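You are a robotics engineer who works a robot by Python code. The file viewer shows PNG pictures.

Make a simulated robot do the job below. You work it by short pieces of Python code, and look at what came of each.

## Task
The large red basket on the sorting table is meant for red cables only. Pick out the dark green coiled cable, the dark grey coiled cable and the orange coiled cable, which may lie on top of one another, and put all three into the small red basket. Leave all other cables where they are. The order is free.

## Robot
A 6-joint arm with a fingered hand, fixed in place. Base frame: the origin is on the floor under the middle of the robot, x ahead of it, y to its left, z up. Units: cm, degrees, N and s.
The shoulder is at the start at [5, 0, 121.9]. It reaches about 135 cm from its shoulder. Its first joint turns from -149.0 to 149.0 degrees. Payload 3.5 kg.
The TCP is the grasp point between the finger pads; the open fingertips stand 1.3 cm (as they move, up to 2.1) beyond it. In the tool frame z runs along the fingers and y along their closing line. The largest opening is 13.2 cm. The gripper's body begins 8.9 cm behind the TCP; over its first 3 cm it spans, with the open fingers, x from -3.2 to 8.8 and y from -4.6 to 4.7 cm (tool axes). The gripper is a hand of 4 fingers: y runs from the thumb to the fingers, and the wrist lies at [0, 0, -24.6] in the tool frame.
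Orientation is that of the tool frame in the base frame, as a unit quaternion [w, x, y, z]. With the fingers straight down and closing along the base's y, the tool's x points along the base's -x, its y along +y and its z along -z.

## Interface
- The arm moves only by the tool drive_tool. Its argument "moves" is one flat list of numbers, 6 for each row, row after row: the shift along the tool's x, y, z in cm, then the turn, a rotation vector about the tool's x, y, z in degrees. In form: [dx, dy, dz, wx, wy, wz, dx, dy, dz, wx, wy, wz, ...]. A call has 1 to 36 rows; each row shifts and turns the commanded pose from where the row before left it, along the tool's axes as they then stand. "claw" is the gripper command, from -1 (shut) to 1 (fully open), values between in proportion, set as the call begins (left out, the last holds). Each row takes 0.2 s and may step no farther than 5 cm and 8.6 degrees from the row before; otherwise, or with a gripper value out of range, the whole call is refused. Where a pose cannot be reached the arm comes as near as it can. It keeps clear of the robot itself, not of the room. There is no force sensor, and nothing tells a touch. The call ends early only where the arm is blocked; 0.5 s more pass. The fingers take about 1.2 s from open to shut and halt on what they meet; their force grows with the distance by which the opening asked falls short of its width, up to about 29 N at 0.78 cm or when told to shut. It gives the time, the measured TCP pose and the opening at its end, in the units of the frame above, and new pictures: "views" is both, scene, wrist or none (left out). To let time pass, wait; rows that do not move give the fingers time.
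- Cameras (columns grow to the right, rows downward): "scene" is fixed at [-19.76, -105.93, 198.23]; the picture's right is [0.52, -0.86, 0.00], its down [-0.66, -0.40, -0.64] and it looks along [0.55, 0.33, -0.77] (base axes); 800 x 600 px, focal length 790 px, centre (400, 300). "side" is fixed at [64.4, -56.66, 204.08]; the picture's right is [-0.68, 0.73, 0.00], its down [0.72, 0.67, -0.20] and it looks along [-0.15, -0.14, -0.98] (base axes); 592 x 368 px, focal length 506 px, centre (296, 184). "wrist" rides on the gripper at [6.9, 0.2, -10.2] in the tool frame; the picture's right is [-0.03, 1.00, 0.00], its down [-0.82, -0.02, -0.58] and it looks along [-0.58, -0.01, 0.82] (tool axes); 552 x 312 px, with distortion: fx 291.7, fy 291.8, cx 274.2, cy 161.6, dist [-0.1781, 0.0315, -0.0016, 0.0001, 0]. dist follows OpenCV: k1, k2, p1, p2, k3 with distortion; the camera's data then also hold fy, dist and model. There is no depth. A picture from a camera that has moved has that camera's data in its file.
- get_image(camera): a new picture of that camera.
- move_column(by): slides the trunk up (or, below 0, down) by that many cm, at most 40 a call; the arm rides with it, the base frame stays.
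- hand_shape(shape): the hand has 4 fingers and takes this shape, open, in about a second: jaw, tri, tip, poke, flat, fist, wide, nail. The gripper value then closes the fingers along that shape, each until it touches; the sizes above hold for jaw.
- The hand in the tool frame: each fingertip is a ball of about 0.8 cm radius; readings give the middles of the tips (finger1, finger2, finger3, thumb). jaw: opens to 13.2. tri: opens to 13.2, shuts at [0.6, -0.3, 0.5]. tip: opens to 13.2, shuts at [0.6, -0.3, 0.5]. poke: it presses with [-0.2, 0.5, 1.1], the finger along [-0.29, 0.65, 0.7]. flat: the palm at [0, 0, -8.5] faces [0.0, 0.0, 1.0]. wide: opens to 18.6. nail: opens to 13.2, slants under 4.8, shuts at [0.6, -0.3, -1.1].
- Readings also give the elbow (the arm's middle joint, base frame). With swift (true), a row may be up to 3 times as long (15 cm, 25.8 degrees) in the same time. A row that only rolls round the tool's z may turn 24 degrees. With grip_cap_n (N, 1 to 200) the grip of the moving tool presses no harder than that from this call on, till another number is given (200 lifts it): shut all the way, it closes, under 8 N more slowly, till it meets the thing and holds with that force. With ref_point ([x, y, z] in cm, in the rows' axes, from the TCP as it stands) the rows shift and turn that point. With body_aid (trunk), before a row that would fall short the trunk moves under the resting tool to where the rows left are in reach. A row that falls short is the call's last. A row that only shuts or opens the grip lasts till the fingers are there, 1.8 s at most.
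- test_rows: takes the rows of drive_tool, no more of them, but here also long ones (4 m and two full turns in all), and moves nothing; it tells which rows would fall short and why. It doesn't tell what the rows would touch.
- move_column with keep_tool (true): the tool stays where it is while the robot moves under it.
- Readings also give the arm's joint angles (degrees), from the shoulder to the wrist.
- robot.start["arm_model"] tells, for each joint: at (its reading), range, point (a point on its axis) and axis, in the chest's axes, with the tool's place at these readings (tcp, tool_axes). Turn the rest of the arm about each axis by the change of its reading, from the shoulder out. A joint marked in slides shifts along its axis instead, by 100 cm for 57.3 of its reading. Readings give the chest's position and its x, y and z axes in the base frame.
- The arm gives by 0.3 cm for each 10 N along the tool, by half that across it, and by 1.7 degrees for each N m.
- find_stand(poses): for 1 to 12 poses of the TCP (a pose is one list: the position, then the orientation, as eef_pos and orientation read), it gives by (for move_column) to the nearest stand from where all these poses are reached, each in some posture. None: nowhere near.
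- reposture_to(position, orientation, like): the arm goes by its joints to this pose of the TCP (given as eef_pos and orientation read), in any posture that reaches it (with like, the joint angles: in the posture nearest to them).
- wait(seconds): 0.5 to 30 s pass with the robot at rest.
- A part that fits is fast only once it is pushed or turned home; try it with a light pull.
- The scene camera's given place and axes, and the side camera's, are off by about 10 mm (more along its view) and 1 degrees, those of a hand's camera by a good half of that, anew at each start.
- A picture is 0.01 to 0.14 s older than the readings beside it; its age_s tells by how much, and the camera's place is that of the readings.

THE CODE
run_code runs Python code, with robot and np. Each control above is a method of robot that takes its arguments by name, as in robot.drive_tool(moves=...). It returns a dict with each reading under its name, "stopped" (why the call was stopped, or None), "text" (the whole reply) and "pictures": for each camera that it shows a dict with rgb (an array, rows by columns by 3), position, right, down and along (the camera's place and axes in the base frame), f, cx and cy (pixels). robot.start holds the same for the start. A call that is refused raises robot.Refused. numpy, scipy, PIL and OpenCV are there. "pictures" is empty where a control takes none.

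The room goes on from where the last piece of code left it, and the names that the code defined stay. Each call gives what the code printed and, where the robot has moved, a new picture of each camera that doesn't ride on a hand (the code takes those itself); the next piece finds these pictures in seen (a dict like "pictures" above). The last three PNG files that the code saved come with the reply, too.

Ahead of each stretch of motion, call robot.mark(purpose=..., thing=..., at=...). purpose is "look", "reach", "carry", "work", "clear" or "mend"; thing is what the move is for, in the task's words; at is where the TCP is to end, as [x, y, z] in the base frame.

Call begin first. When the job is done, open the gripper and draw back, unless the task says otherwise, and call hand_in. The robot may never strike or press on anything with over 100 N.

Request:
begin()

```text
The code runs in /workdir/runs/start0.
t: 0.0
eef_pos: [96.47, -0.66, 97.24]
orientation: [0.0, 0.0, 1.0, 0.0]
width: 13.2
shape: jaw
fingertips: [[1.72, 7.39, 0.47], [-1.82, 7.33, 0.48], [-1.81, -7.37, 0.48], [1.74, -7.36, 0.5]]
joint angles: [0.4, 0.0, 9.9, 15.0, 0.0, -90.0, -90.4]
elbow: [86.73, -0.45, 121.67]
trunk travel left (down, up): [-88.4, 8.6]
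chest position: [-0.03, 0.09, 121.96]
chest axes: [[1.0, 0.0, 0.0], [0.0, 1.0, 0.0], [0.0, 0.0, 1.0]]
at 0 s; pictures: scene, side
```

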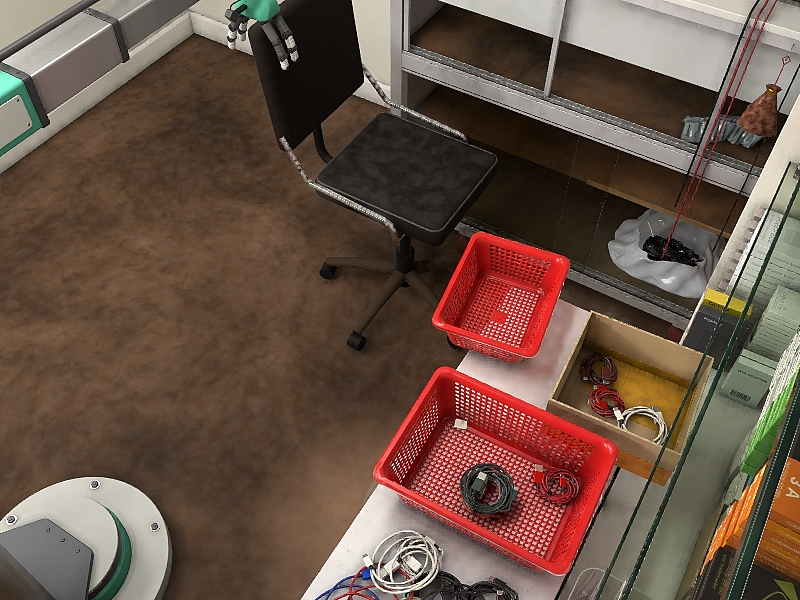

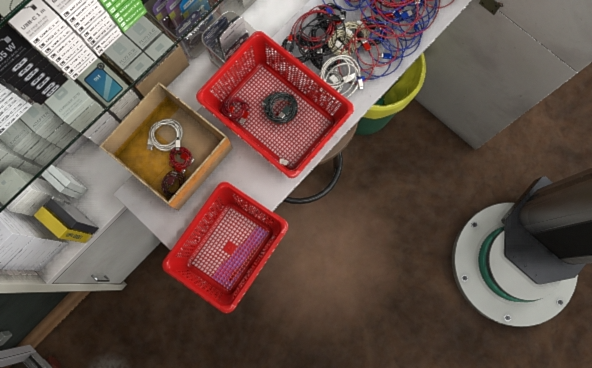

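```python
import json
from PIL import Image
print(robot.start.keys())
print(robot.start['arm_model'])
print(robot.start['text'])
P=robot.start['pictures']
for k,v in P.items():
    print(k,{a:b for a,b in v.items() if a!='rgb'})
def crop(pic,box,s,name):
    im=Image.fromarray(pic['rgb']).crop(box)
    im=im.resize((im.width*s,im.height*s),Image.BICUBIC); im.save(name)
crop(P['scene'],(360,350,640,590),4,'a.png')
crop(P['side'],(150,20,370,330),4,'b.png')
crop(P['scene'],(440,440,600,540),7,'c.png')
```

```text
dict_keys(['stopped', 'text', 't', 'eef_pos', 'orientation', 'width', 'shape', 'fingertips', 'joint angles', 'elbow', 'trunk travel left (down, up)', 'chest position', 'chest axes', 'pictures', 'arm_model'])
{'at': [0.44, 0.0, 9.93, 15.01, 0.0, -90.0, -90.44], 'range': [[-147.0, 147.0], [0.0, 0.0], [0.0, 18.0], [0.0, 18.0], [-164.0, 164.0], [-115.0, 115.0], [-172.0, 172.0]], 'point': [[5.0, 0.0, -11.0], [5.0, 0.0, 0.0], [58.33, -0.41, 0.0], [86.53, -0.62, 0.0], [86.53, -0.62, 0.0], [96.53, -0.7, 0.0], [96.53, -0.7, -6.5]], 'axis': [[0.0, 0.0, -1.0], [0.0, 0.0, 0.0], [1.0, -0.0076, 0.0], [1.0, -0.0076, 0.0], [1.0, -0.0076, 0.0], [-0.0076, -1.0, 0.0001], [0.0, -0.0001, -1.0]], 'slides': [False, False, True, True, False, False, False], 'tcp': [96.52, -0.7, -24.64], 'tool_axes': [[-1.0, 0.0, 0.0], [0.0, 1.0, -0.0001], [0.0, -0.0001, -1.0]]}
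t: 0.0
eef_pos: [96.47, -0.66, 97.24]
orientation: [0.0, 0.0, 1.0, 0.0]
width: 13.2
shape: jaw
fingertips: [[1.72, 7.39, 0.47], [-1.82, 7.33, 0.48], [-1.81, -7.37, 0.48], [1.74, -7.36, 0.5]]
joint angles: [0.4, 0.0, 9.9, 15.0, 0.0, -90.0, -90.4]
elbow: [86.73, -0.45, 121.67]
trunk travel left (down, up): [-88.4, 8.6]
chest position: [-0.03, 0.09, 121.96]
chest axes: [[1.0, 0.0, 0.0], [0.0, 1.0, 0.0], [0.0, 0.0, 1.0]]
scene {'position': array([ -19.76, -105.93,  198.23]), 'right': array([ 0.5163, -0.8564,  0.    ]), 'down': array([-0.6558, -0.3953, -0.6431]), 'along': array([ 0.5508,  0.332 , -0.7657]), 'f': 789.7, 'cx': 400.0, 'cy': 300.0, 'age_s': 0.08}
wrist {'position': array([ 89.61,  -0.7 , 107.4 ]), 'right': array([ 0.0247,  0.9997, -0.0022]), 'down': array([ 0.8151, -0.0189,  0.5791]), 'along': array([ 0.5788, -0.0161, -0.8153]), 'f': 291.7, 'cx': 274.2, 'cy': 161.6, 'fy': 291.8, 'dist': array([-1.781e-01,  3.150e-02, -1.600e-03,  1.000e-04,  0.000e+00]), 'model': 'radial', 'age_s': 0.031}
side {'position': array([ 64.4 , -56.66, 204.08]), 'right': array([-0.6818,  0.7316,  0.    ]), 'down': array([ 0.717 ,  0.6682, -0.1986]), 'along': array([-0.1453, -0.1354, -0.9801]), 'f': 505.5, 'cx': 296.0, 'cy': 184.0, 'age_s': 0.088}
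at 0 s; pictures: a.png, b.png, c.png
```

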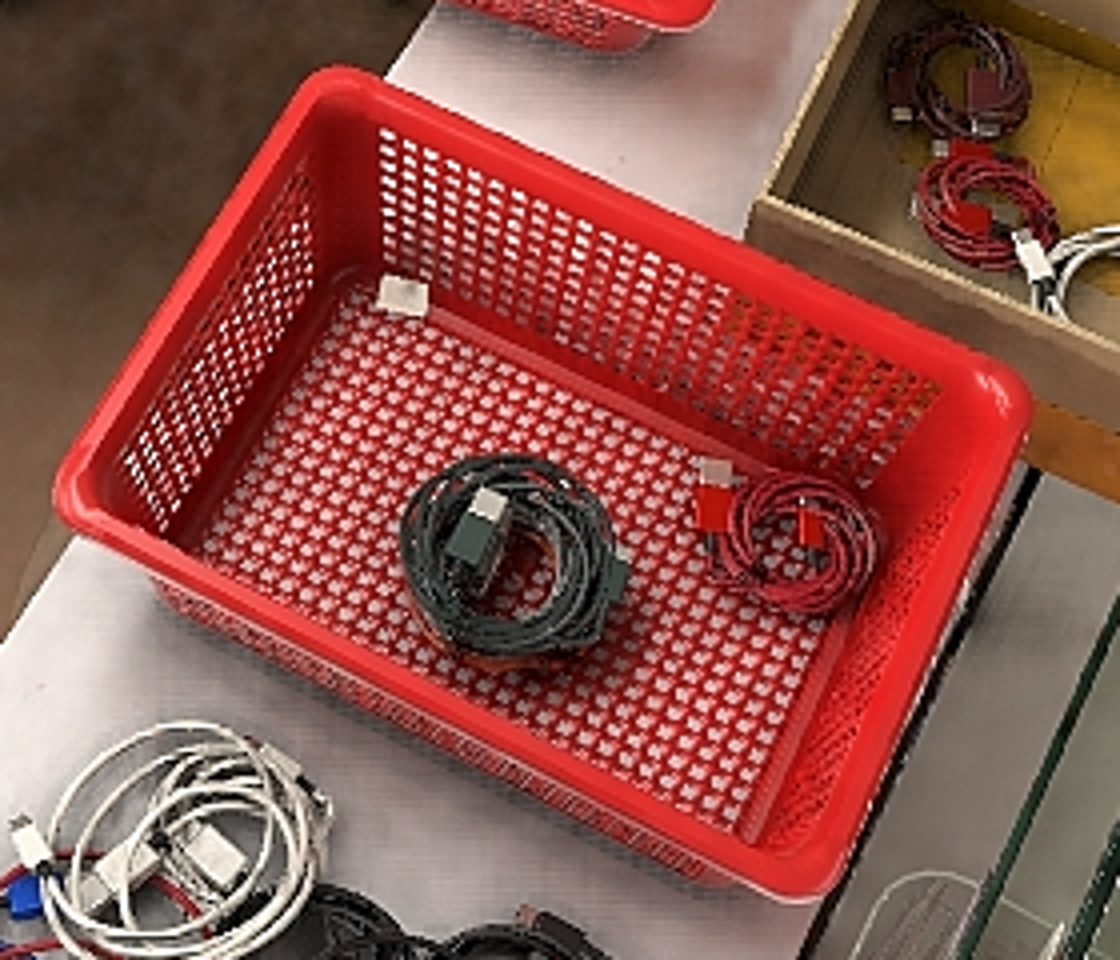

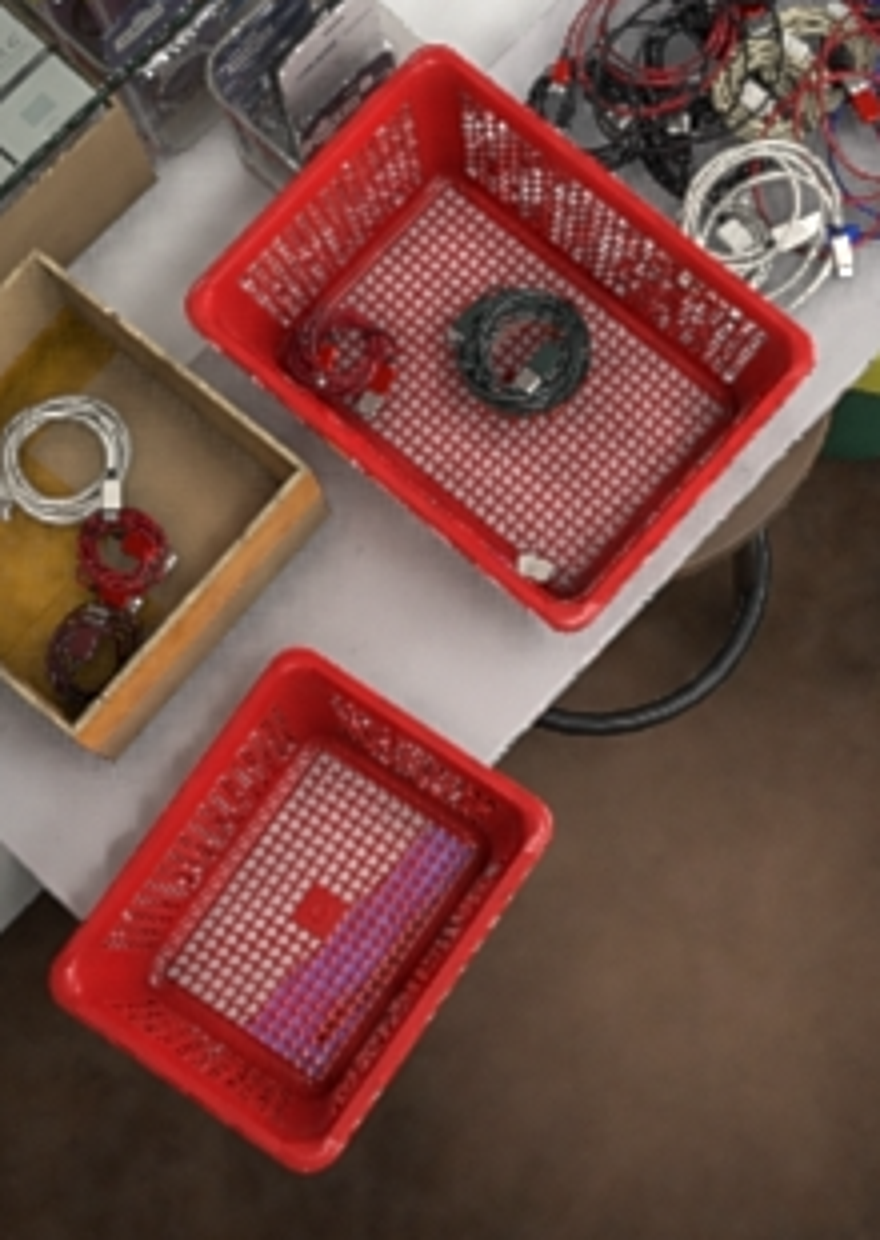

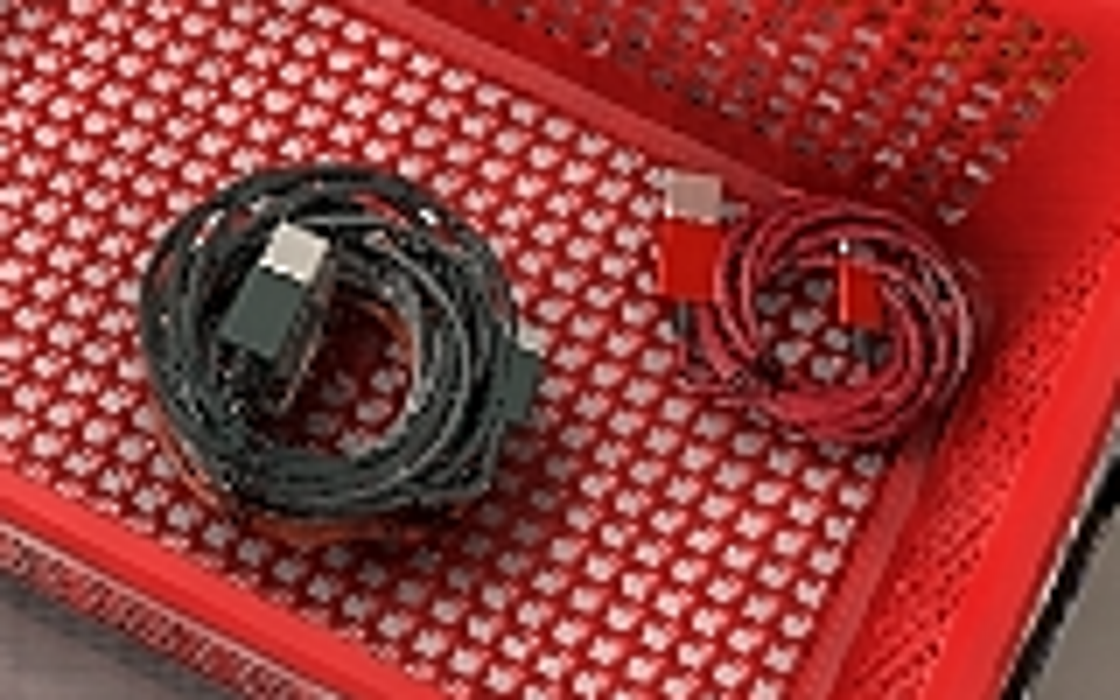

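```python
import cv2
from scipy.spatial.transform import Rotation as Rot
def ray(pic,u,v):
    if 'dist' in pic:
        K=np.array([[pic['f'],0,pic['cx']],[0,pic['fy'],pic['cy']],[0,0,1]])
        x,y=cv2.undistortPointsIter(np.array([[[u,v]]],float),K,np.array(pic['dist']),None,None,(3,100,1e-9))[0,0]
    else:
        x=(u-pic['cx'])/pic['f']; y=(v-pic['cy'])/pic['f']
    d=x*np.array(pic['right'])+y*np.array(pic['down'])+np.array(pic['along'])
    return np.array(pic['position']),d/np.linalg.norm(d)
def tri(*obs):
    A=np.zeros((3,3));b=np.zeros(3);rs=[]
    for pic,u,v in obs:
        o,d=ray(pic,u,v);M=np.eye(3)-np.outer(d,d);A+=M;b+=M@o;rs.append((o,M))
    p=np.linalg.solve(A,b)
    return p.round(2),[round(float(np.linalg.norm(M@(p-o))),2) for o,M in rs]
def onz(pic,u,v,z):
    o,d=ray(pic,u,v);return (o+d*(z-o[2])/d[2]).round(2)
def proj(pic,p):
    q=np.array(p,float)-pic['position']
    x,y,z=q@pic['right'],q@pic['down'],q@pic['along']
    if 'dist' in pic:
        K=np.array([[pic['f'],0,pic['cx']],[0,pic['fy'],pic['cy']],[0,0,1]])
        return cv2.projectPoints(np.array([[x,y,z]]),np.zeros(3),np.zeros(3),K,np.array(pic['dist']))[0][0,0]
    return np.array([pic['cx']+pic['f']*x/z,pic['cy']+pic['f']*y/z])
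S,D=P['scene'],P['side']
a=lambda x,y:(S,360+x/4,350+y/4)
b=lambda x,y:(D,150+x/4,20+y/4)
for n,o1,o2 in [('big c1',a(335,75),b(568,622)),('big c2',a(62,500),b(808,355)),('big c3',a(1022,400),b(195,312)),('big c4',a(805,892),b(435,52)),
 ('tag',a(403,297),b(535,567)),('green plug metal',a(490,503),b(527,379)),('green plug',a(472,540),b(545,358)),('coil ctr',a(510,555),b(522,350)),('red plug metal',a(715,472),b(370,403)),('red plug2',a(810,528),b(328,355)),
 ('floor corner',a(750,845),b(445,180)),('white plug',a(1035,260),b(112,495)),
 ('small 1',(S,477,234),b(305,1165)),('small 2',(S,568,260),b(58,985)),('small 3',(S,533,355),b(295,655)),('small 4',(S,434,321),b(545,820)),('small ctr',(S,498,318),b(320,910)),('box corner',a(762,198),b(312,470))]:
    print(n,*tri(o1,o2))
crop(S,(410,210,610,390),5,'a.png')
crop(D,(245,75,315,140),12,'b.png')
Image.fromarray(P['wrist']['rgb']).save('c.png')
```

```text
big c1 [ 47.11 -73.95  93.07] [0.04, 0.04]
big c2 [ 25.77 -74.54  92.33] [0.24, 0.24]
big c3 [  48.27 -103.07   91.64] [0.09, 0.09]
big c4 [  26.61 -103.89   91.82] [0.2, 0.2]
tag [ 44.53 -79.14  83.98] [0.1, 0.1]
green plug metal [ 36.68 -87.06  86.59] [0.14, 0.14]
green plug [ 34.94 -87.19  86.55] [0.14, 0.14]
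coil ctr [ 35.39 -88.67  86.06] [0.17, 0.17]
red plug metal [ 43.86 -93.75  84.05] [0.18, 0.18]
red plug2 [ 43.45 -97.92  84.12] [0.08, 0.08]
floor corner [  30.21 -100.91   84.28] [0.25, 0.25]
white plug [  59.06 -101.03   85.02] [0.0, 0.0]
small 1 [ 78.42 -63.96  91.77] [0.15, 0.15]
small 2 [ 81.06 -81.01  91.51] [0.25, 0.25]
small 3 [ 58.85 -84.57  90.55] [0.08, 0.08]
small 4 [ 55.98 -67.29  91.63] [0.14, 0.14]
small ctr [ 68.4  -74.19  83.63] [0.1, 0.1]
box corner [ 50.65 -90.97  92.83] [0.18, 0.18]
at 0 s; pictures: a.png, b.png, c.png
```

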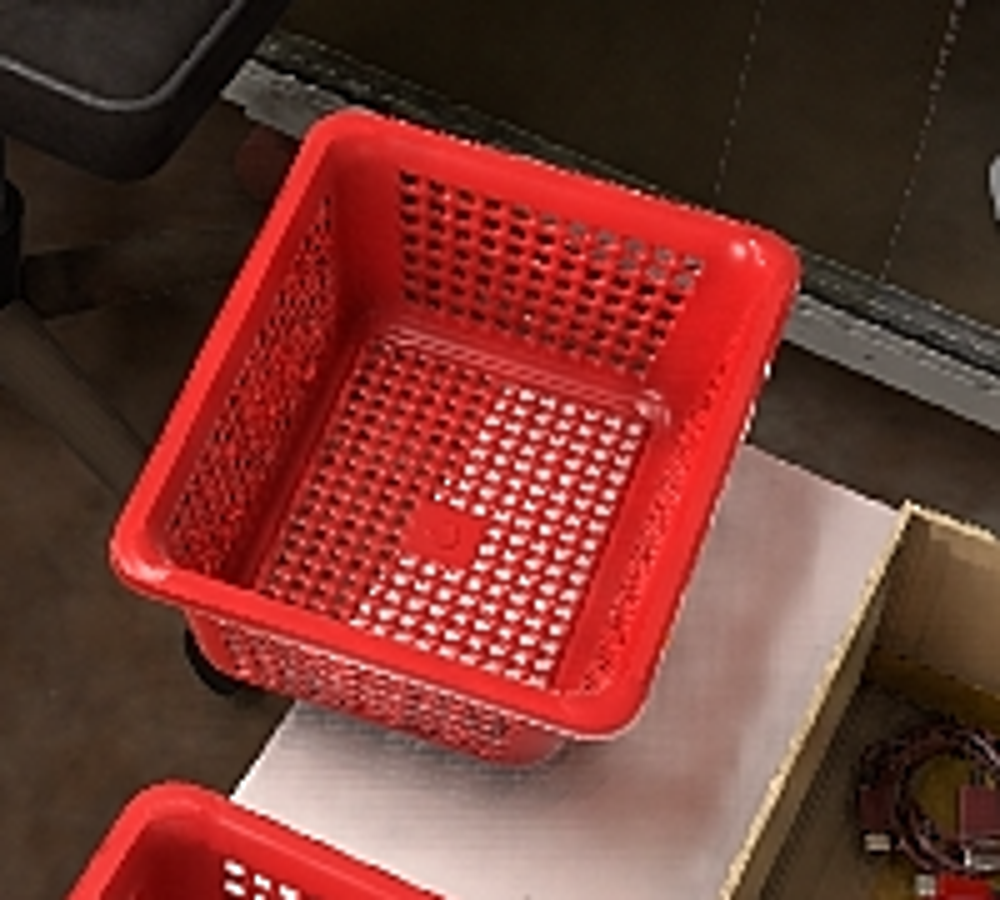

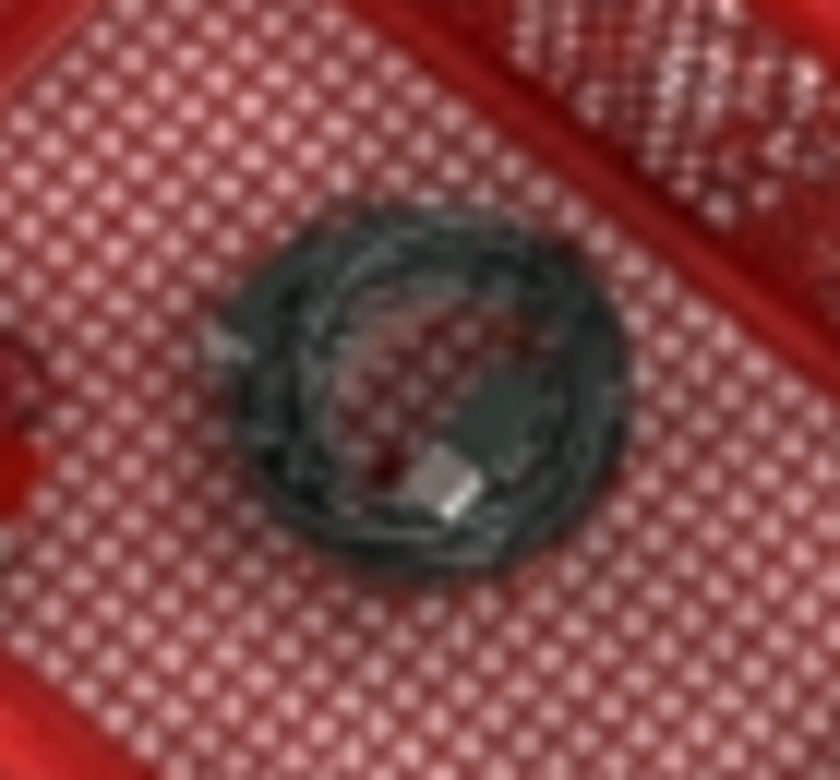

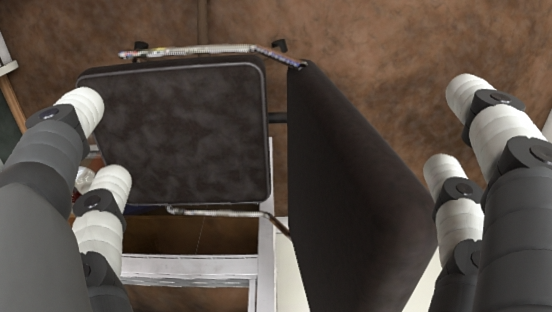

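```python
def Rq(q): return Rot.from_quat([q[1],q[2],q[3],q[0]])
def qR(R):
    x,y,z,w=R.as_quat(); return [w,x,y,z]
def Ryaw(deg):  # fingers down, tool x at heading deg
    c,s=np.cos(np.radians(deg)),np.sin(np.radians(deg))
    return Rot.from_matrix(np.array([[c,s,0],[s,-c,0],[0,0,-1]]).T)
def rows_from(p0,R0,poses):
    out=[];p=np.array(p0,float);R=R0
    for p1,R1 in poses:
        out+=list(R.inv().apply(np.array(p1)-p))+list((R.inv()*R1).as_rotvec(degrees=True)); p=np.array(p1,float);R=R1
    return [float(v) for v in out]
p0=np.array(robot.start['eef_pos']);R0=Rq(robot.start['orientation'])
for dz in (3,6,10,-3,-6,-10,-14):
    r=robot.test_rows(moves=[0,0,-dz,0,0,0]);print(dz,r['text'])
print(robot.find_stand(poses=[[35.4,-88.7,85]+qR(Ryaw(0)),[35.4,-88.7,100]+qR(Ryaw(0))])['text'])
print(robot.find_stand(poses=[[35.4,-88.7,85]+qR(Ryaw(0))])['text'])
crop(S,(560,100,800,600),2,'a.png')
crop(D,(0,0,300,300),3,'b.png')
```

```text
3 would fall short: row 1 (row 1: the arm can't take that pose from this posture; short by 3.0 cm and 0.0 degrees; no clear posture reaches the last pose from here; with body_aid the robot looks for a place from which the rows are in reach)
fingertips at the last pose, as now bent (base frame): [[94.7, 6.7, 99.8], [98.3, 6.7, 99.8], [98.3, -8.1, 99.8], [94.7, -8.1, 99.8]]
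6 would fall short: row 1 (row 1: the arm can't take that pose from this posture; short by 6.0 cm and 0.0 degrees; no clear posture reaches the last pose from here; with body_aid the robot looks for a place from which the rows are in reach)
fingertips at the last pose, as now bent (base frame): [[94.7, 6.7, 102.8], [98.3, 6.7, 102.8], [98.3, -8.1, 102.8], [94.7, -8.1, 102.8]]
10 would fall short: row 1 (row 1: the arm can't take that pose from this posture; short by 10.1 cm and 0.0 degrees; no clear posture reaches the last pose from here; with body_aid the robot looks for a place from which the rows are in reach)
fingertips at the last pose, as now bent (base frame): [[94.7, 6.7, 106.8], [98.3, 6.7, 106.8], [98.3, -8.1, 106.8], [94.7, -8.1, 106.8]]
-3 would fall short: row 1 (row 1: the arm can't take that pose from this posture; short by 3.0 cm and 0.0 degrees; no clear posture reaches the last pose from here; with body_aid the robot looks for a place from which the rows are in reach)
fingertips at the last pose, as now bent (base frame): [[94.7, 6.7, 93.8], [98.3, 6.7, 93.8], [98.3, -8.1, 93.8], [94.7, -8.1, 93.8]]
-6 would fall short: row 1 (row 1: the arm can't take that pose from this posture; short by 6.0 cm and 0.0 degrees; no clear posture reaches the last pose from here; with body_aid the robot looks for a place from which the rows are in reach)
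fingertips at the last pose, as now bent (base frame): [[94.7, 6.7, 90.8], [98.3, 6.7, 90.8], [98.3, -8.1, 90.8], [94.7, -8.1, 90.8]]
-10 would fall short: row 1 (row 1: the arm can't take that pose from this posture; short by 9.9 cm and 0.0 degrees; the last pose is in reach with the trunk moved by -10.0 cm; with body_aid the robot looks for a place from which the rows are in reach)
fingertips at the last pose, as now bent (base frame): [[94.7, 6.7, 86.8], [98.3, 6.7, 86.8], [98.3, -8.1, 86.8], [94.7, -8.1, 86.8]]
-14 would fall short: row 1 (row 1: the arm can't take that pose from this posture; short by 13.9 cm and 0.0 degrees; no clear posture reaches the last pose from here; with body_aid the robot looks for a place from which the rows are in reach)
fingertips at the last pose, as now bent (base frame): [[94.7, 6.7, 82.8], [98.3, 6.7, 82.8], [98.3, -8.1, 82.8], [94.7, -8.1, 82.8]]
by: None
by: None
at 0 s; pictures: scene, side, a.png, b.png
```

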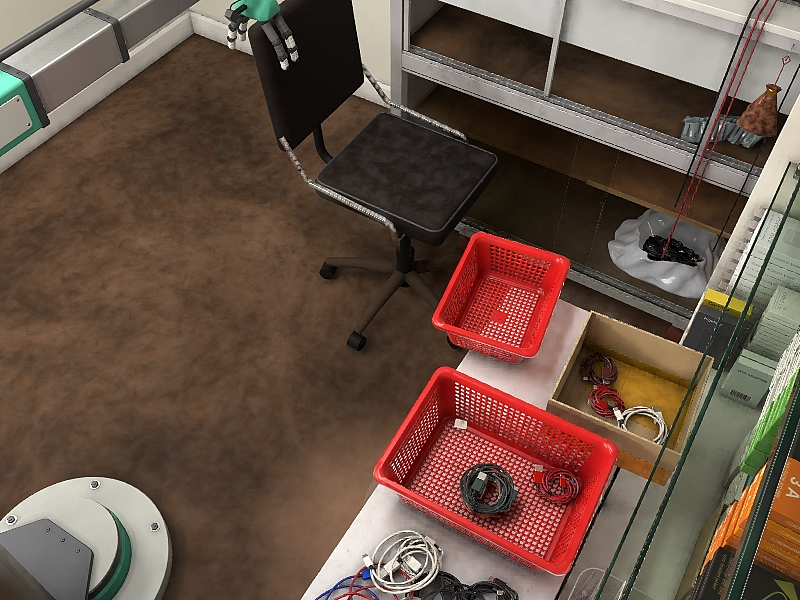

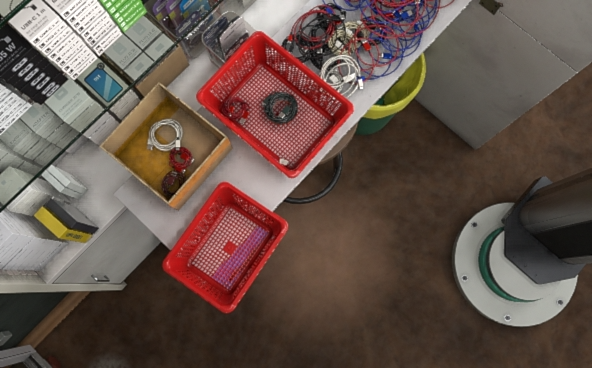

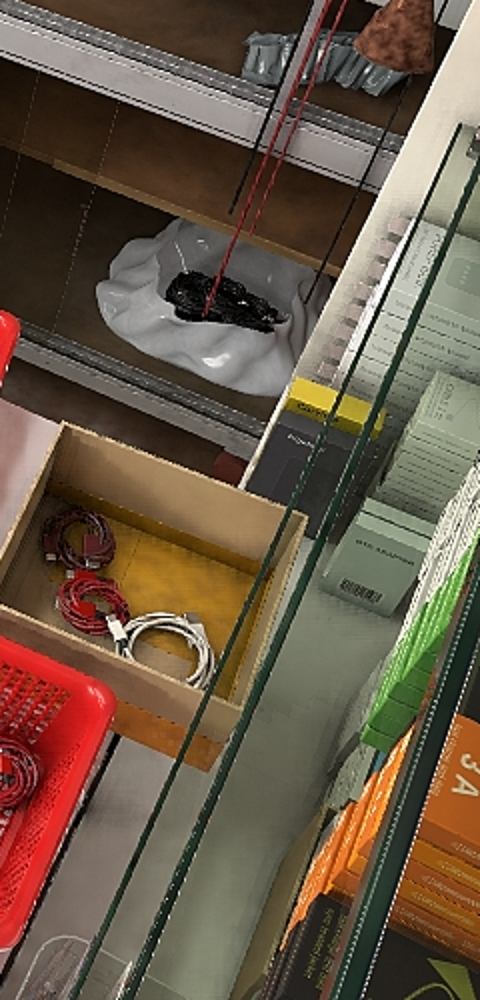

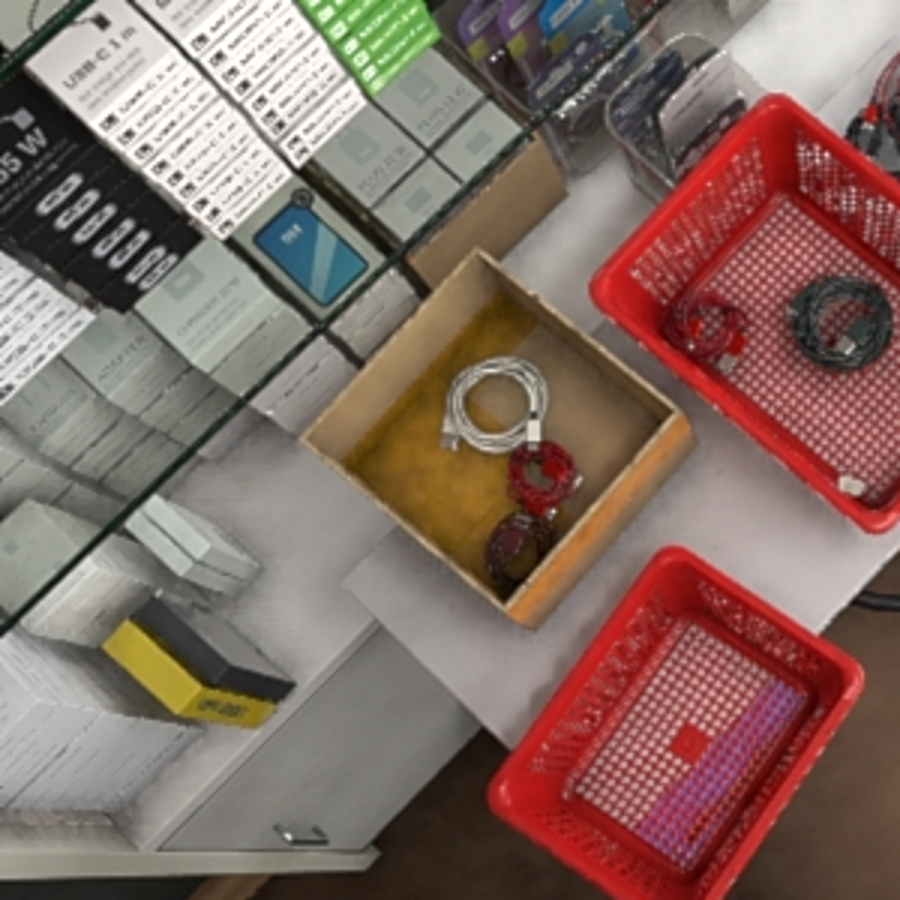

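```python
from PIL import ImageDraw
def overlay(pic,pts,box,s,name,col=(0,255,255)):
    im=Image.fromarray(pic['rgb']).crop(box); im=im.resize((im.width*s,im.height*s),Image.BICUBIC)
    d=ImageDraw.Draw(im)
    for p in pts:
        u,v=proj(pic,p);u=(u-box[0])*s;v=(v-box[1])*s
        d.ellipse([u-2,v-2,u+2,v+2],fill=col)
    im.save(name)
tips=[p0+R0.apply(t) for t in robot.start['fingertips']]
overlay(S,tips,(200,0,320,90),8,'a.png')
# glass shelf front edge
def plane(pic,a,b):
    o,d1=ray(pic,*a);_,d2=ray(pic,*b);n=np.cross(d1,d2);return n,n@o
n1,c1=plane(S,(790,162),(607,600));n2,c2=plane(D,(0,210),(222,0))
for x in (30,60): print('shelf edge',np.linalg.solve(np.array([n1,n2,[1,0,0]]),[c1,c2,x]))
def ease(n):
    # trapezoid speed profile
    v=np.minimum(np.minimum(np.arange(1,n+1),np.arange(n,0,-1)),3).astype(float)
    return np.cumsum(v)/v.sum()
def level_path(pa,ya,pb,yb,n):
    return [(np.array(pa)+(np.array(pb)-np.array(pa))*s,Ryaw(ya+(yb-ya)*s)) for s in ease(n)]
path=level_path(p0,180,[35.4,-88.7,p0[2]],0,26)
m=rows_from(p0,R0,path)
print(np.abs(np.array(m).reshape(-1,6)).max(0))
print(robot.test_rows(moves=m)['text'])
```

```text
shelf edge [  30.         -109.7929829   104.77581103]
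shelf edge [  60.         -109.50000783  105.28431233]
[4.45932869 4.45932869 0.         0.         0.         7.5       ]
would fall short: row 16 (row 16: the arm can't take that pose from this posture; short by 1.2 cm and 2.0 degrees; another posture of the arm reaches the last pose; with body_aid the robot looks for a place from which the rows are in reach)
fingertips at the last pose, as now bent (base frame): [[37.2, -96.1, 96.8], [33.6, -96.1, 96.8], [33.6, -81.3, 96.8], [37.2, -81.3, 96.8]]
at 0 s; pictures: scene, side, a.png
```

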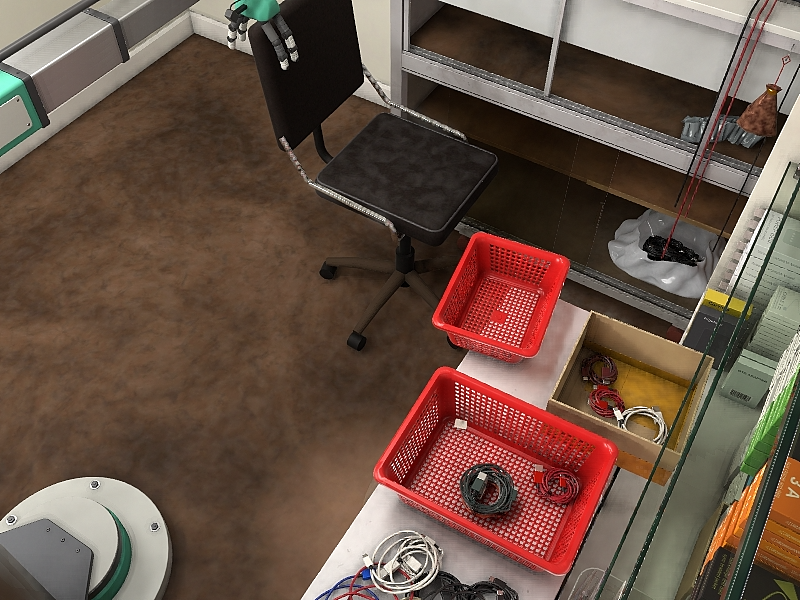

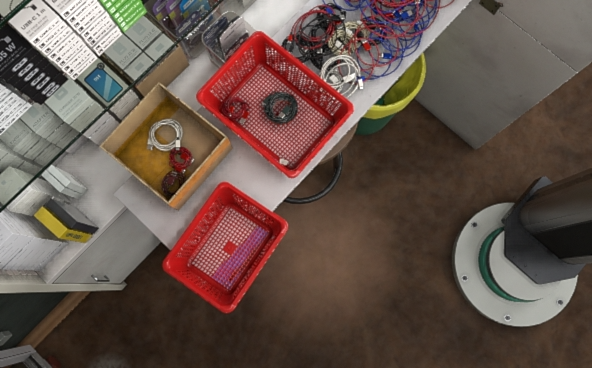

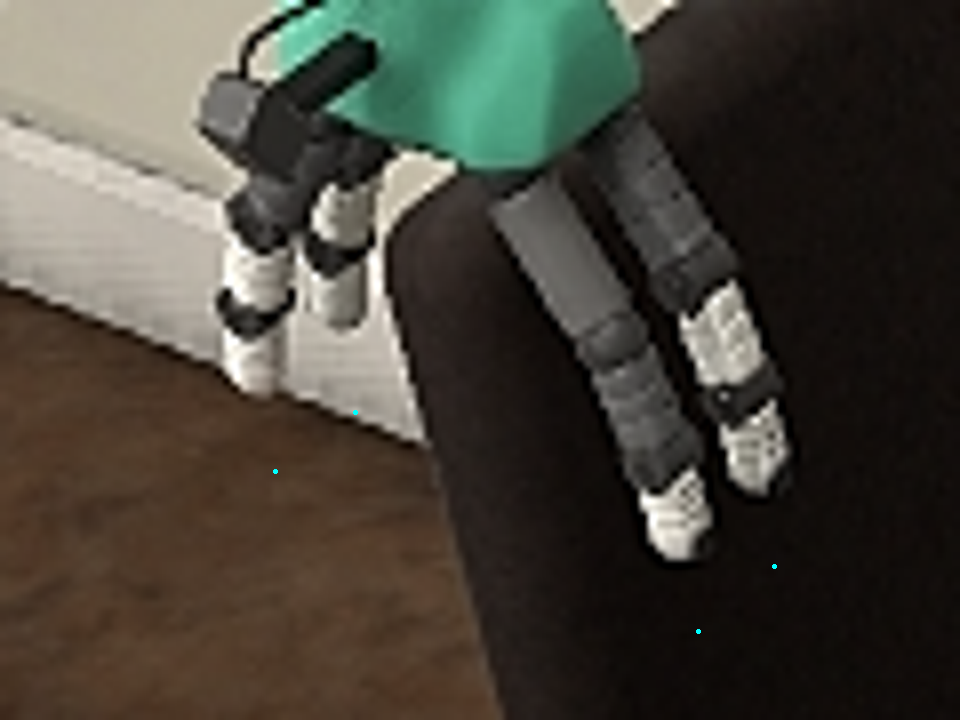

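```python
for yb in (180,150,120,90,60,30,0):
    for n in (26,34):
        m=rows_from(p0,R0,level_path(p0,180,[35.4,-88.7,p0[2]],yb,n))
        print(yb,n,robot.test_rows(moves=m)['text'].split('\n')[0])
for w in (60,90,120,180,-60):
    print(w,robot.test_rows(moves=[0,0,0,0,0,w])['text'].split('\n')[0])
crop(S,(0,460,200,600),5,'a.png')
crop(D,(432,160,592,340),5,'b.png')
```

```text
180 26 would fall short: row 16 (row 16: the arm can't take that pose from this posture; short by 1.2 cm and 0.0 degrees; another posture of the arm reaches the last pose; with body_aid the robot looks for a place from which the rows are in reach)
180 34 every row is in reach
150 26 would fall short: row 16 (row 16: the arm can't take that pose from this posture; short by 1.2 cm and 0.0 degrees; another posture of the arm reaches the last pose; with body_aid the robot looks for a place from which the rows are in reach)
150 34 every row is in reach
120 26 would fall short: row 16 (row 16: the arm can't take that pose from this posture; short by 1.2 cm and 1.0 degrees; another posture of the arm reaches the last pose; with body_aid the robot looks for a place from which the rows are in reach)
120 34 every row is in reach
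90 26 would fall short: row 16 (row 16: the arm can't take that pose from this posture; short by 1.2 cm and 1.0 degrees; another posture of the arm reaches the last pose; with body_aid the robot looks for a place from which the rows are in reach)
90 34 every row is in reach
60 26 would fall short: row 16 (row 16: the arm can't take that pose from this posture; short by 1.2 cm and 1.0 degrees; another posture of the arm reaches the last pose; with body_aid the robot looks for a place from which the rows are in reach)
60 34 every row is in reach
30 26 would fall short: row 16 (row 16: the arm can't take that pose from this posture; short by 1.2 cm and 2.0 degrees; another posture of the arm reaches the last pose; with body_aid the robot looks for a place from which the rows are in reach)
30 34 every row is in reach
0 26 would fall short: row 16 (row 16: the arm can't take that pose from this posture; short by 1.2 cm and 2.0 degrees; another posture of the arm reaches the last pose; with body_aid the robot looks for a place from which the rows are in reach)
0 34 every row is in reach
60 every row is in reach
90 every row is in reach
120 every row is in reach
180 every row is in reach
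-60 every row is in reach
at 0 s; pictures: scene, side, a.png, b.png
```

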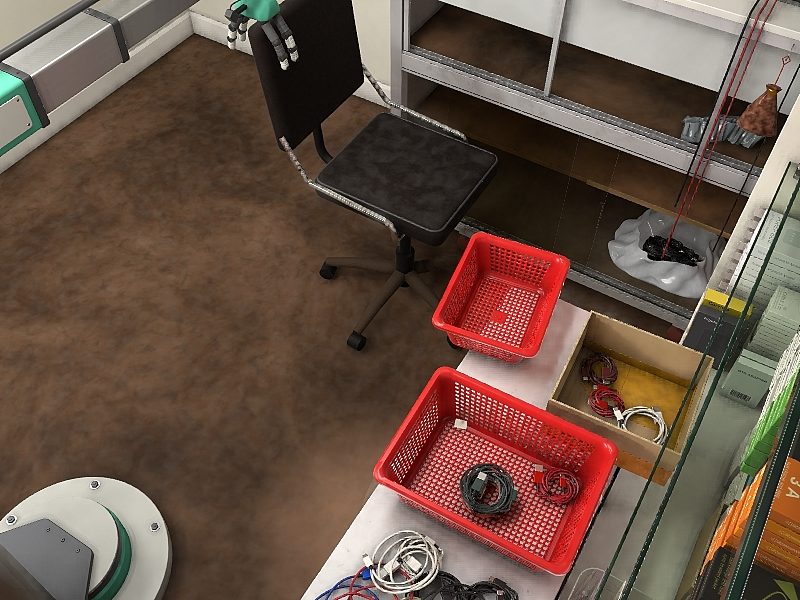

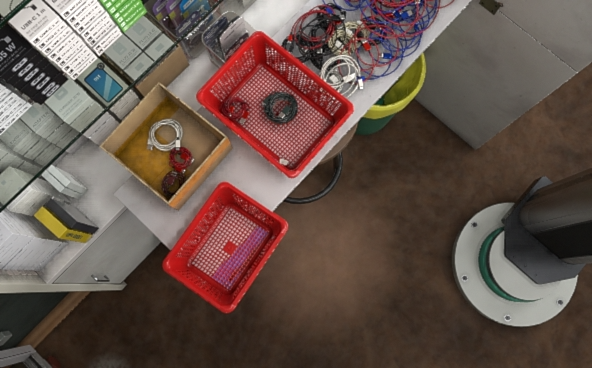

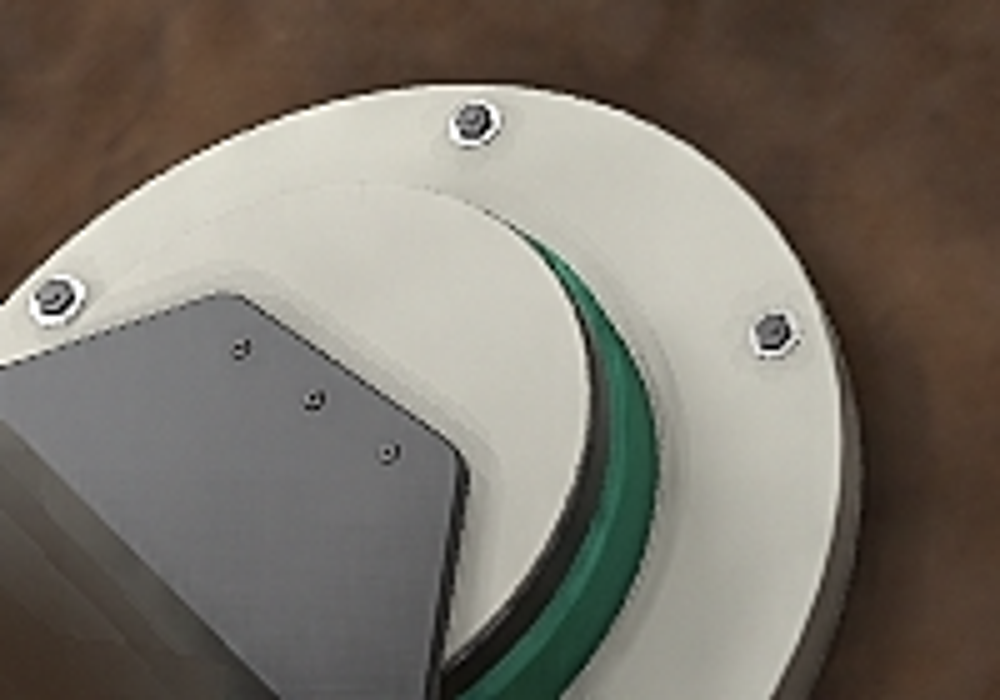

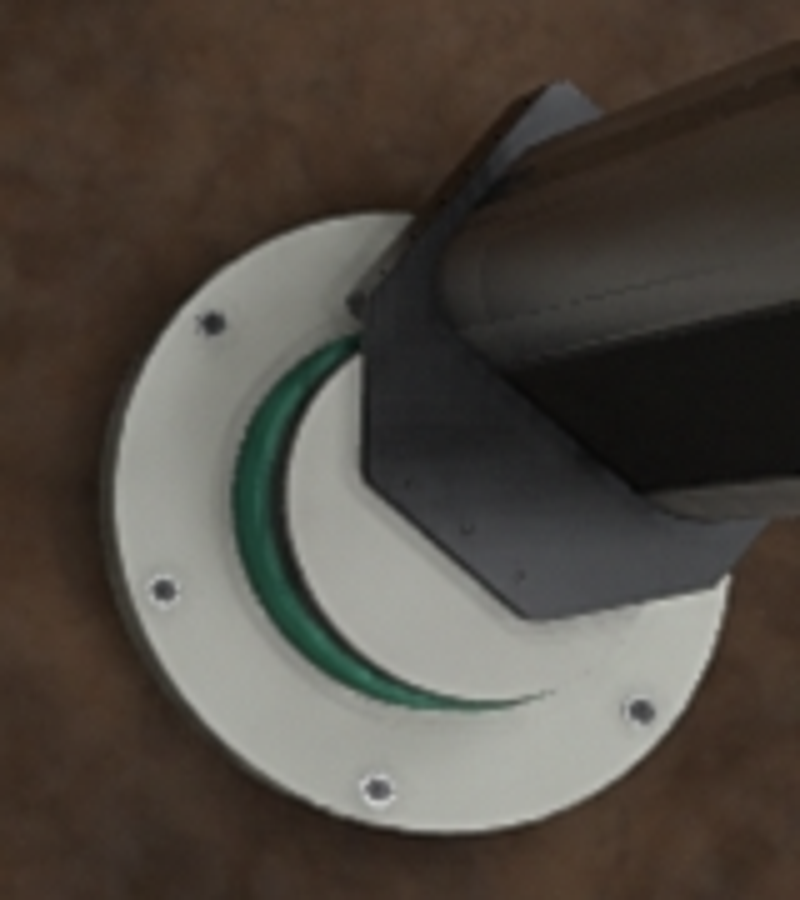

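```python
sa=lambda x,y:(S,x/5,460+y/5)
sb=lambda x,y:(D,432+x/5,160+y/5)
bolts=[(sa(773,334),sb(163,590)),(sa(474,123),sb(378,790)),(sa(55,298),sb(640,711))]
for o in bolts: print(*tri(*o))
for o in [(sa(240,349),sb(520,575)),(sa(314,400),sb(467,528)),(sa(388,452),sb(409,483))]: print(*tri(*o))
print(onz(D,*sb(212,323)[1:],3))
```

```text
[ 19.5  -12.82  14.62] [0.53, 0.53]
[20.04  7.52 15.15] [0.57, 0.57]
[ 2.62 18.04 15.35] [0.67, 0.67]
[ 4.09  2.44 24.88] [0.54, 0.54]
[ 4.09 -2.32 24.94] [0.51, 0.51]
[ 4.19 -7.   24.63] [0.67, 0.67]
[ -1.88 -21.04   3.  ]
at 0 s; pictures: none, as the robot has not moved
```

```python
from scipy.optimize import least_squares
def adj(pic,x):
    R=Rot.from_rotvec(np.radians(x[3:6])); q=dict(pic)
    q['position']=pic['position']+x[:3]
    for k in('right','down','along'): q[k]=R.apply(pic[k])
    return q
pairs={'c1':(a(335,75),b(568,622)),'c2':(a(62,500),b(808,355)),'c3':(a(1022,400),b(195,312)),'c4':(a(805,892),b(435,52)),
 'tag':(a(403,297),b(535,567)),'gm':(a(490,503),b(527,379)),'gp':(a(472,540),b(545,358)),'rm':(a(715,472),b(370,403)),'r2':(a(810,528),b(328,355)),
 'wp':(a(1035,260),b(112,495)),'sc':((S,499.4,317),b(320,910)),'coil':(a(510,555),b(522,350)),
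 's1':((S,477,234),b(305,1165)),'s2':((S,568,260),b(58,985)),'s3':((S,533,355),b(295,655)),'s4':((S,434,321),b(545,820))}
tipobs=[(200+253/8,368/8),(200+338/8,303/8),(200+755/8,465/8),(200+678/8,530/8)]
def res(x):
    S2,D2=adj(S,x[:6]),adj(D,x[6:12]); r=list(x[:3]/0.8)+list(x[3:6]/0.7)+list(x[6:9]/0.8)+list(x[9:12]/0.7)
    for t,o in zip(tips,tipobs): r+=list((proj(S2,t)-o)/0.7)
    cx,rad,z=x[12:15]; r+=[(z-3)/4,(cx-2)/4]
    for ang,(o1,o2) in zip((-30,30,90),bolts):
        p=[cx+rad*np.cos(np.radians(ang)),rad*np.sin(np.radians(ang)),z]
        r+=list((proj(S2,p)-o1[1:])/0.6)+list((proj(D2,p)-o2[1:])/0.6)
    for i,(k,(o1,o2)) in enumerate(pairs.items()):
        p=x[15+3*i:18+3*i]; w=0.6 if k in('tag','gm','gp','rm','r2','wp','sc') else 1.5
        r+=list((proj(S2,p)-o1[1:])/w)+list((proj(D2,p)-o2[1:])/w)
    return np.array(r)
x0=np.r_[np.zeros(12),2,21,3,np.concatenate([tri(*o)[0] for o in pairs.values()])]
sol=least_squares(res,x0);x=sol.x
print(sol.cost,x[:15].round(2))
for i,k in enumerate(pairs): print(k,x[15+3*i:18+3*i].round(1))
S2,D2=adj(S,x[:6]),adj(D,x[6:12]); xcal=x[:12].copy()
```

```text
10.515553577214249 [ 5.800e-01 -8.200e-01 -4.900e-01 -1.040e+00  2.000e-02  8.100e-01
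  3.100e-01  1.600e-01  4.200e-01 -3.000e-02 -1.060e+00  5.800e-01
  2.120e+00  2.158e+01  2.200e+00]
c1 [ 49.1 -74.8  88.9]
c2 [ 27.1 -75.6  88.1]
c3 [  50.7 -104.8   88. ]
c4 [  28.4 -105.8   88. ]
tag [ 46.7 -80.2  79.3]
gm [ 38.6 -88.4  82.3]
gp [ 36.8 -88.6  82.2]
rm [ 46.1 -95.3  79.7]
r2 [ 45.8 -99.6  79.9]
wp [  61.9 -102.6   81. ]
sc [ 71.5 -74.9  79. ]
coil [ 37.3 -90.1  81.7]
s1 [ 81.6 -64.   86.9]
s2 [ 84.5 -81.7  87.2]
s3 [ 61.4 -85.6  86.4]
s4 [ 58.2 -67.8  87.1]
at 0 s; pictures: none, as the robot has not moved
```

```python
tgt=[37.3,-90.1,p0[2]]
m=rows_from(p0,R0,level_path(p0,180,tgt,2,35))
t=robot.test_rows(moves=m)['text'];print(t)
if t.startswith('every'):
    robot.mark(purpose='reach',thing='stack of dark green, dark grey and orange coiled cables',at=[37.3,-90.1,80.8])
    r=robot.drive_tool(moves=m,claw=0.65,views='wrist');print(r['text'])
    r1=r;W1=r['pictures']['wrist'];crop(W1,(0,0,552,312),2,'a.png')
```

```text
every row is in reach
fingertips at the last pose, as now bent (base frame): [[39.5, -97.5, 96.8], [35.9, -97.7, 96.8], [35.4, -82.9, 96.8], [39.0, -82.8, 96.8]]
t: 7.4
eef_pos: [37.34, -90.18, 97.24]
orientation: [-0.002, 1.0, 0.017, 0.0]
width: 10.79
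shape: jaw
fingertips: [[1.88, 6.15, 0.57], [-1.87, 6.12, 0.61], [-1.81, -6.11, 0.53], [1.85, -6.21, 0.49]]
joint angles: [70.3, 0.0, 11.8, 15.7, 0.1, -90.2, 17.7]
elbow: [34.07, -81.07, 122.04]
joints allow a turn about the tool's z of: [150.0, -190.0]
trunk travel left (down, up): [-88.4, 8.6]
chest position: [-0.03, 0.09, 121.96]
chest axes: [[1.0, 0.0, 0.0], [0.0, 1.0, 0.0], [0.0, 0.0, 1.0]]
at 7 s; pictures: scene, side, a.png
```

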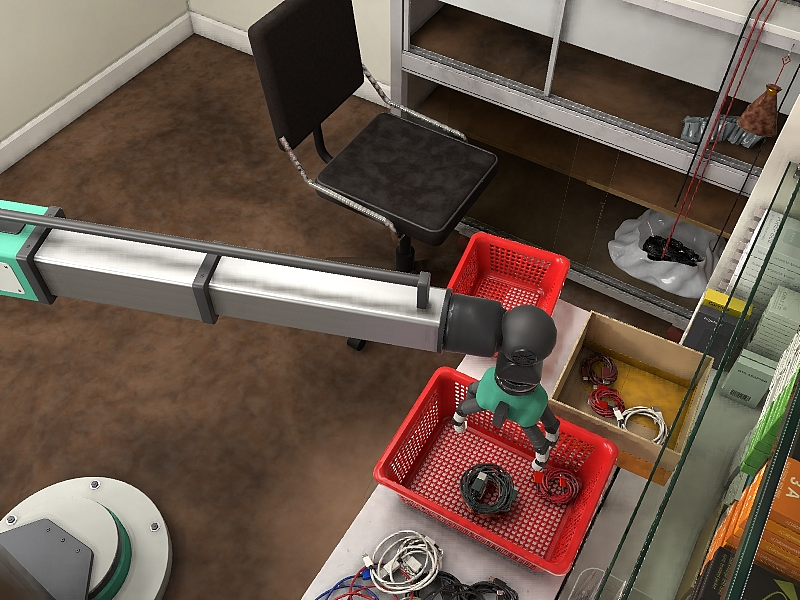

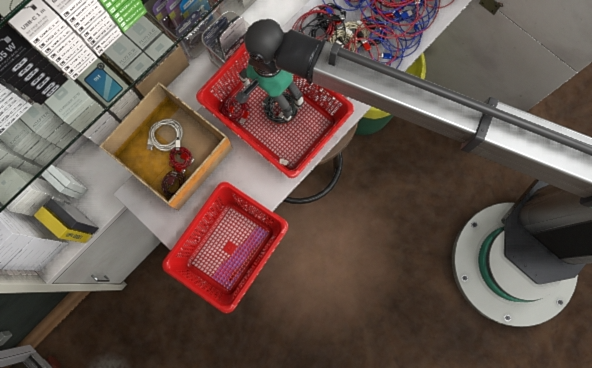

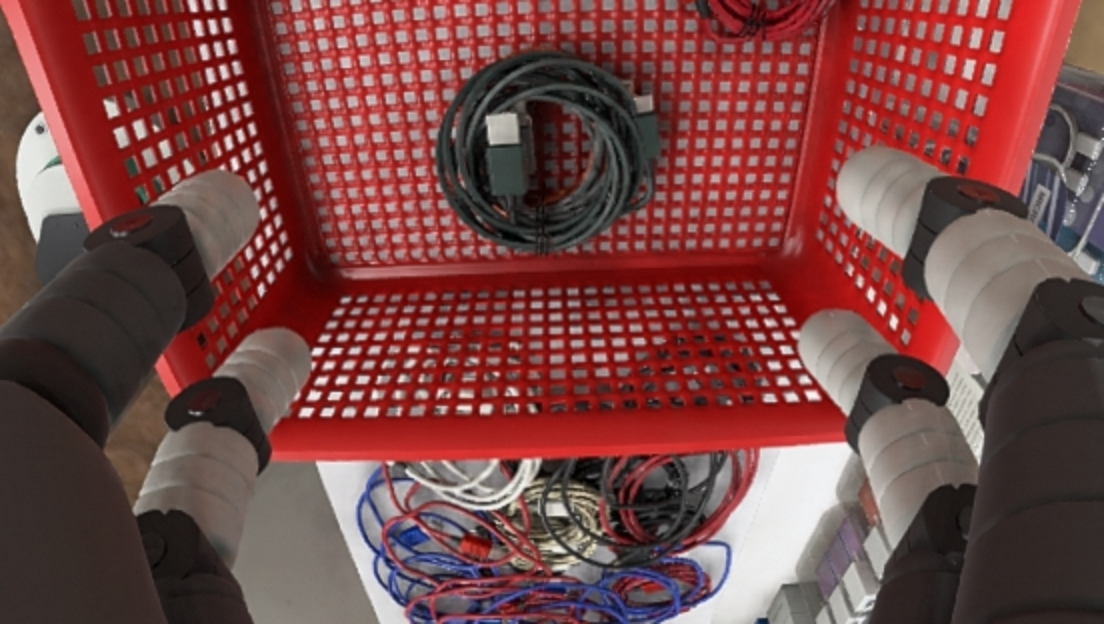

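```python
def tipsof(r):
    return [np.array(r['eef_pos'])+Rq(r['orientation']).apply(t) for t in r['fingertips']]
def withcal(pic,c):
    q=dict(c);q['rgb']=pic['rgb'];return q
S1=seen['scene'];D1=seen['side']
overlay(withcal(S1,S2),tipsof(r1),(440,390,590,530),7,'a.png')
overlay(withcal(D1,D2),tipsof(r1),(235,65,325,140),11,'b.png')
crop(W1,(200,10,350,140),7,'c.png')
print({k:v for k,v in W1.items() if k!='rgb'})
for t in tipsof(r1): print(t.round(2),proj(W1,t)*2)
```

```text
{'position': array([ 44.28, -90.29, 107.25]), 'right': array([ 0.0074, -0.9999, -0.0036]), 'down': array([-0.8172, -0.0082,  0.5763]), 'along': array([-0.5763, -0.0013, -0.8173]), 'f': 291.7, 'cx': 274.2, 'cy': 161.6, 'fy': 291.8, 'dist': array([-1.781e-01,  3.150e-02, -1.600e-03,  1.000e-04,  0.000e+00]), 'model': 'radial', 'age_s': 0.033}
[ 39.43 -96.26  96.65] [836.76627761 221.61579528]
[ 35.68 -96.36  96.61] [797.44821761 361.93676857]
[ 35.32 -84.13  96.73] [295.51474086 372.44502231]
[ 38.98 -83.91  96.77] [245.06636311 239.39480903]
at 7 s; pictures: a.png, b.png, c.png
```

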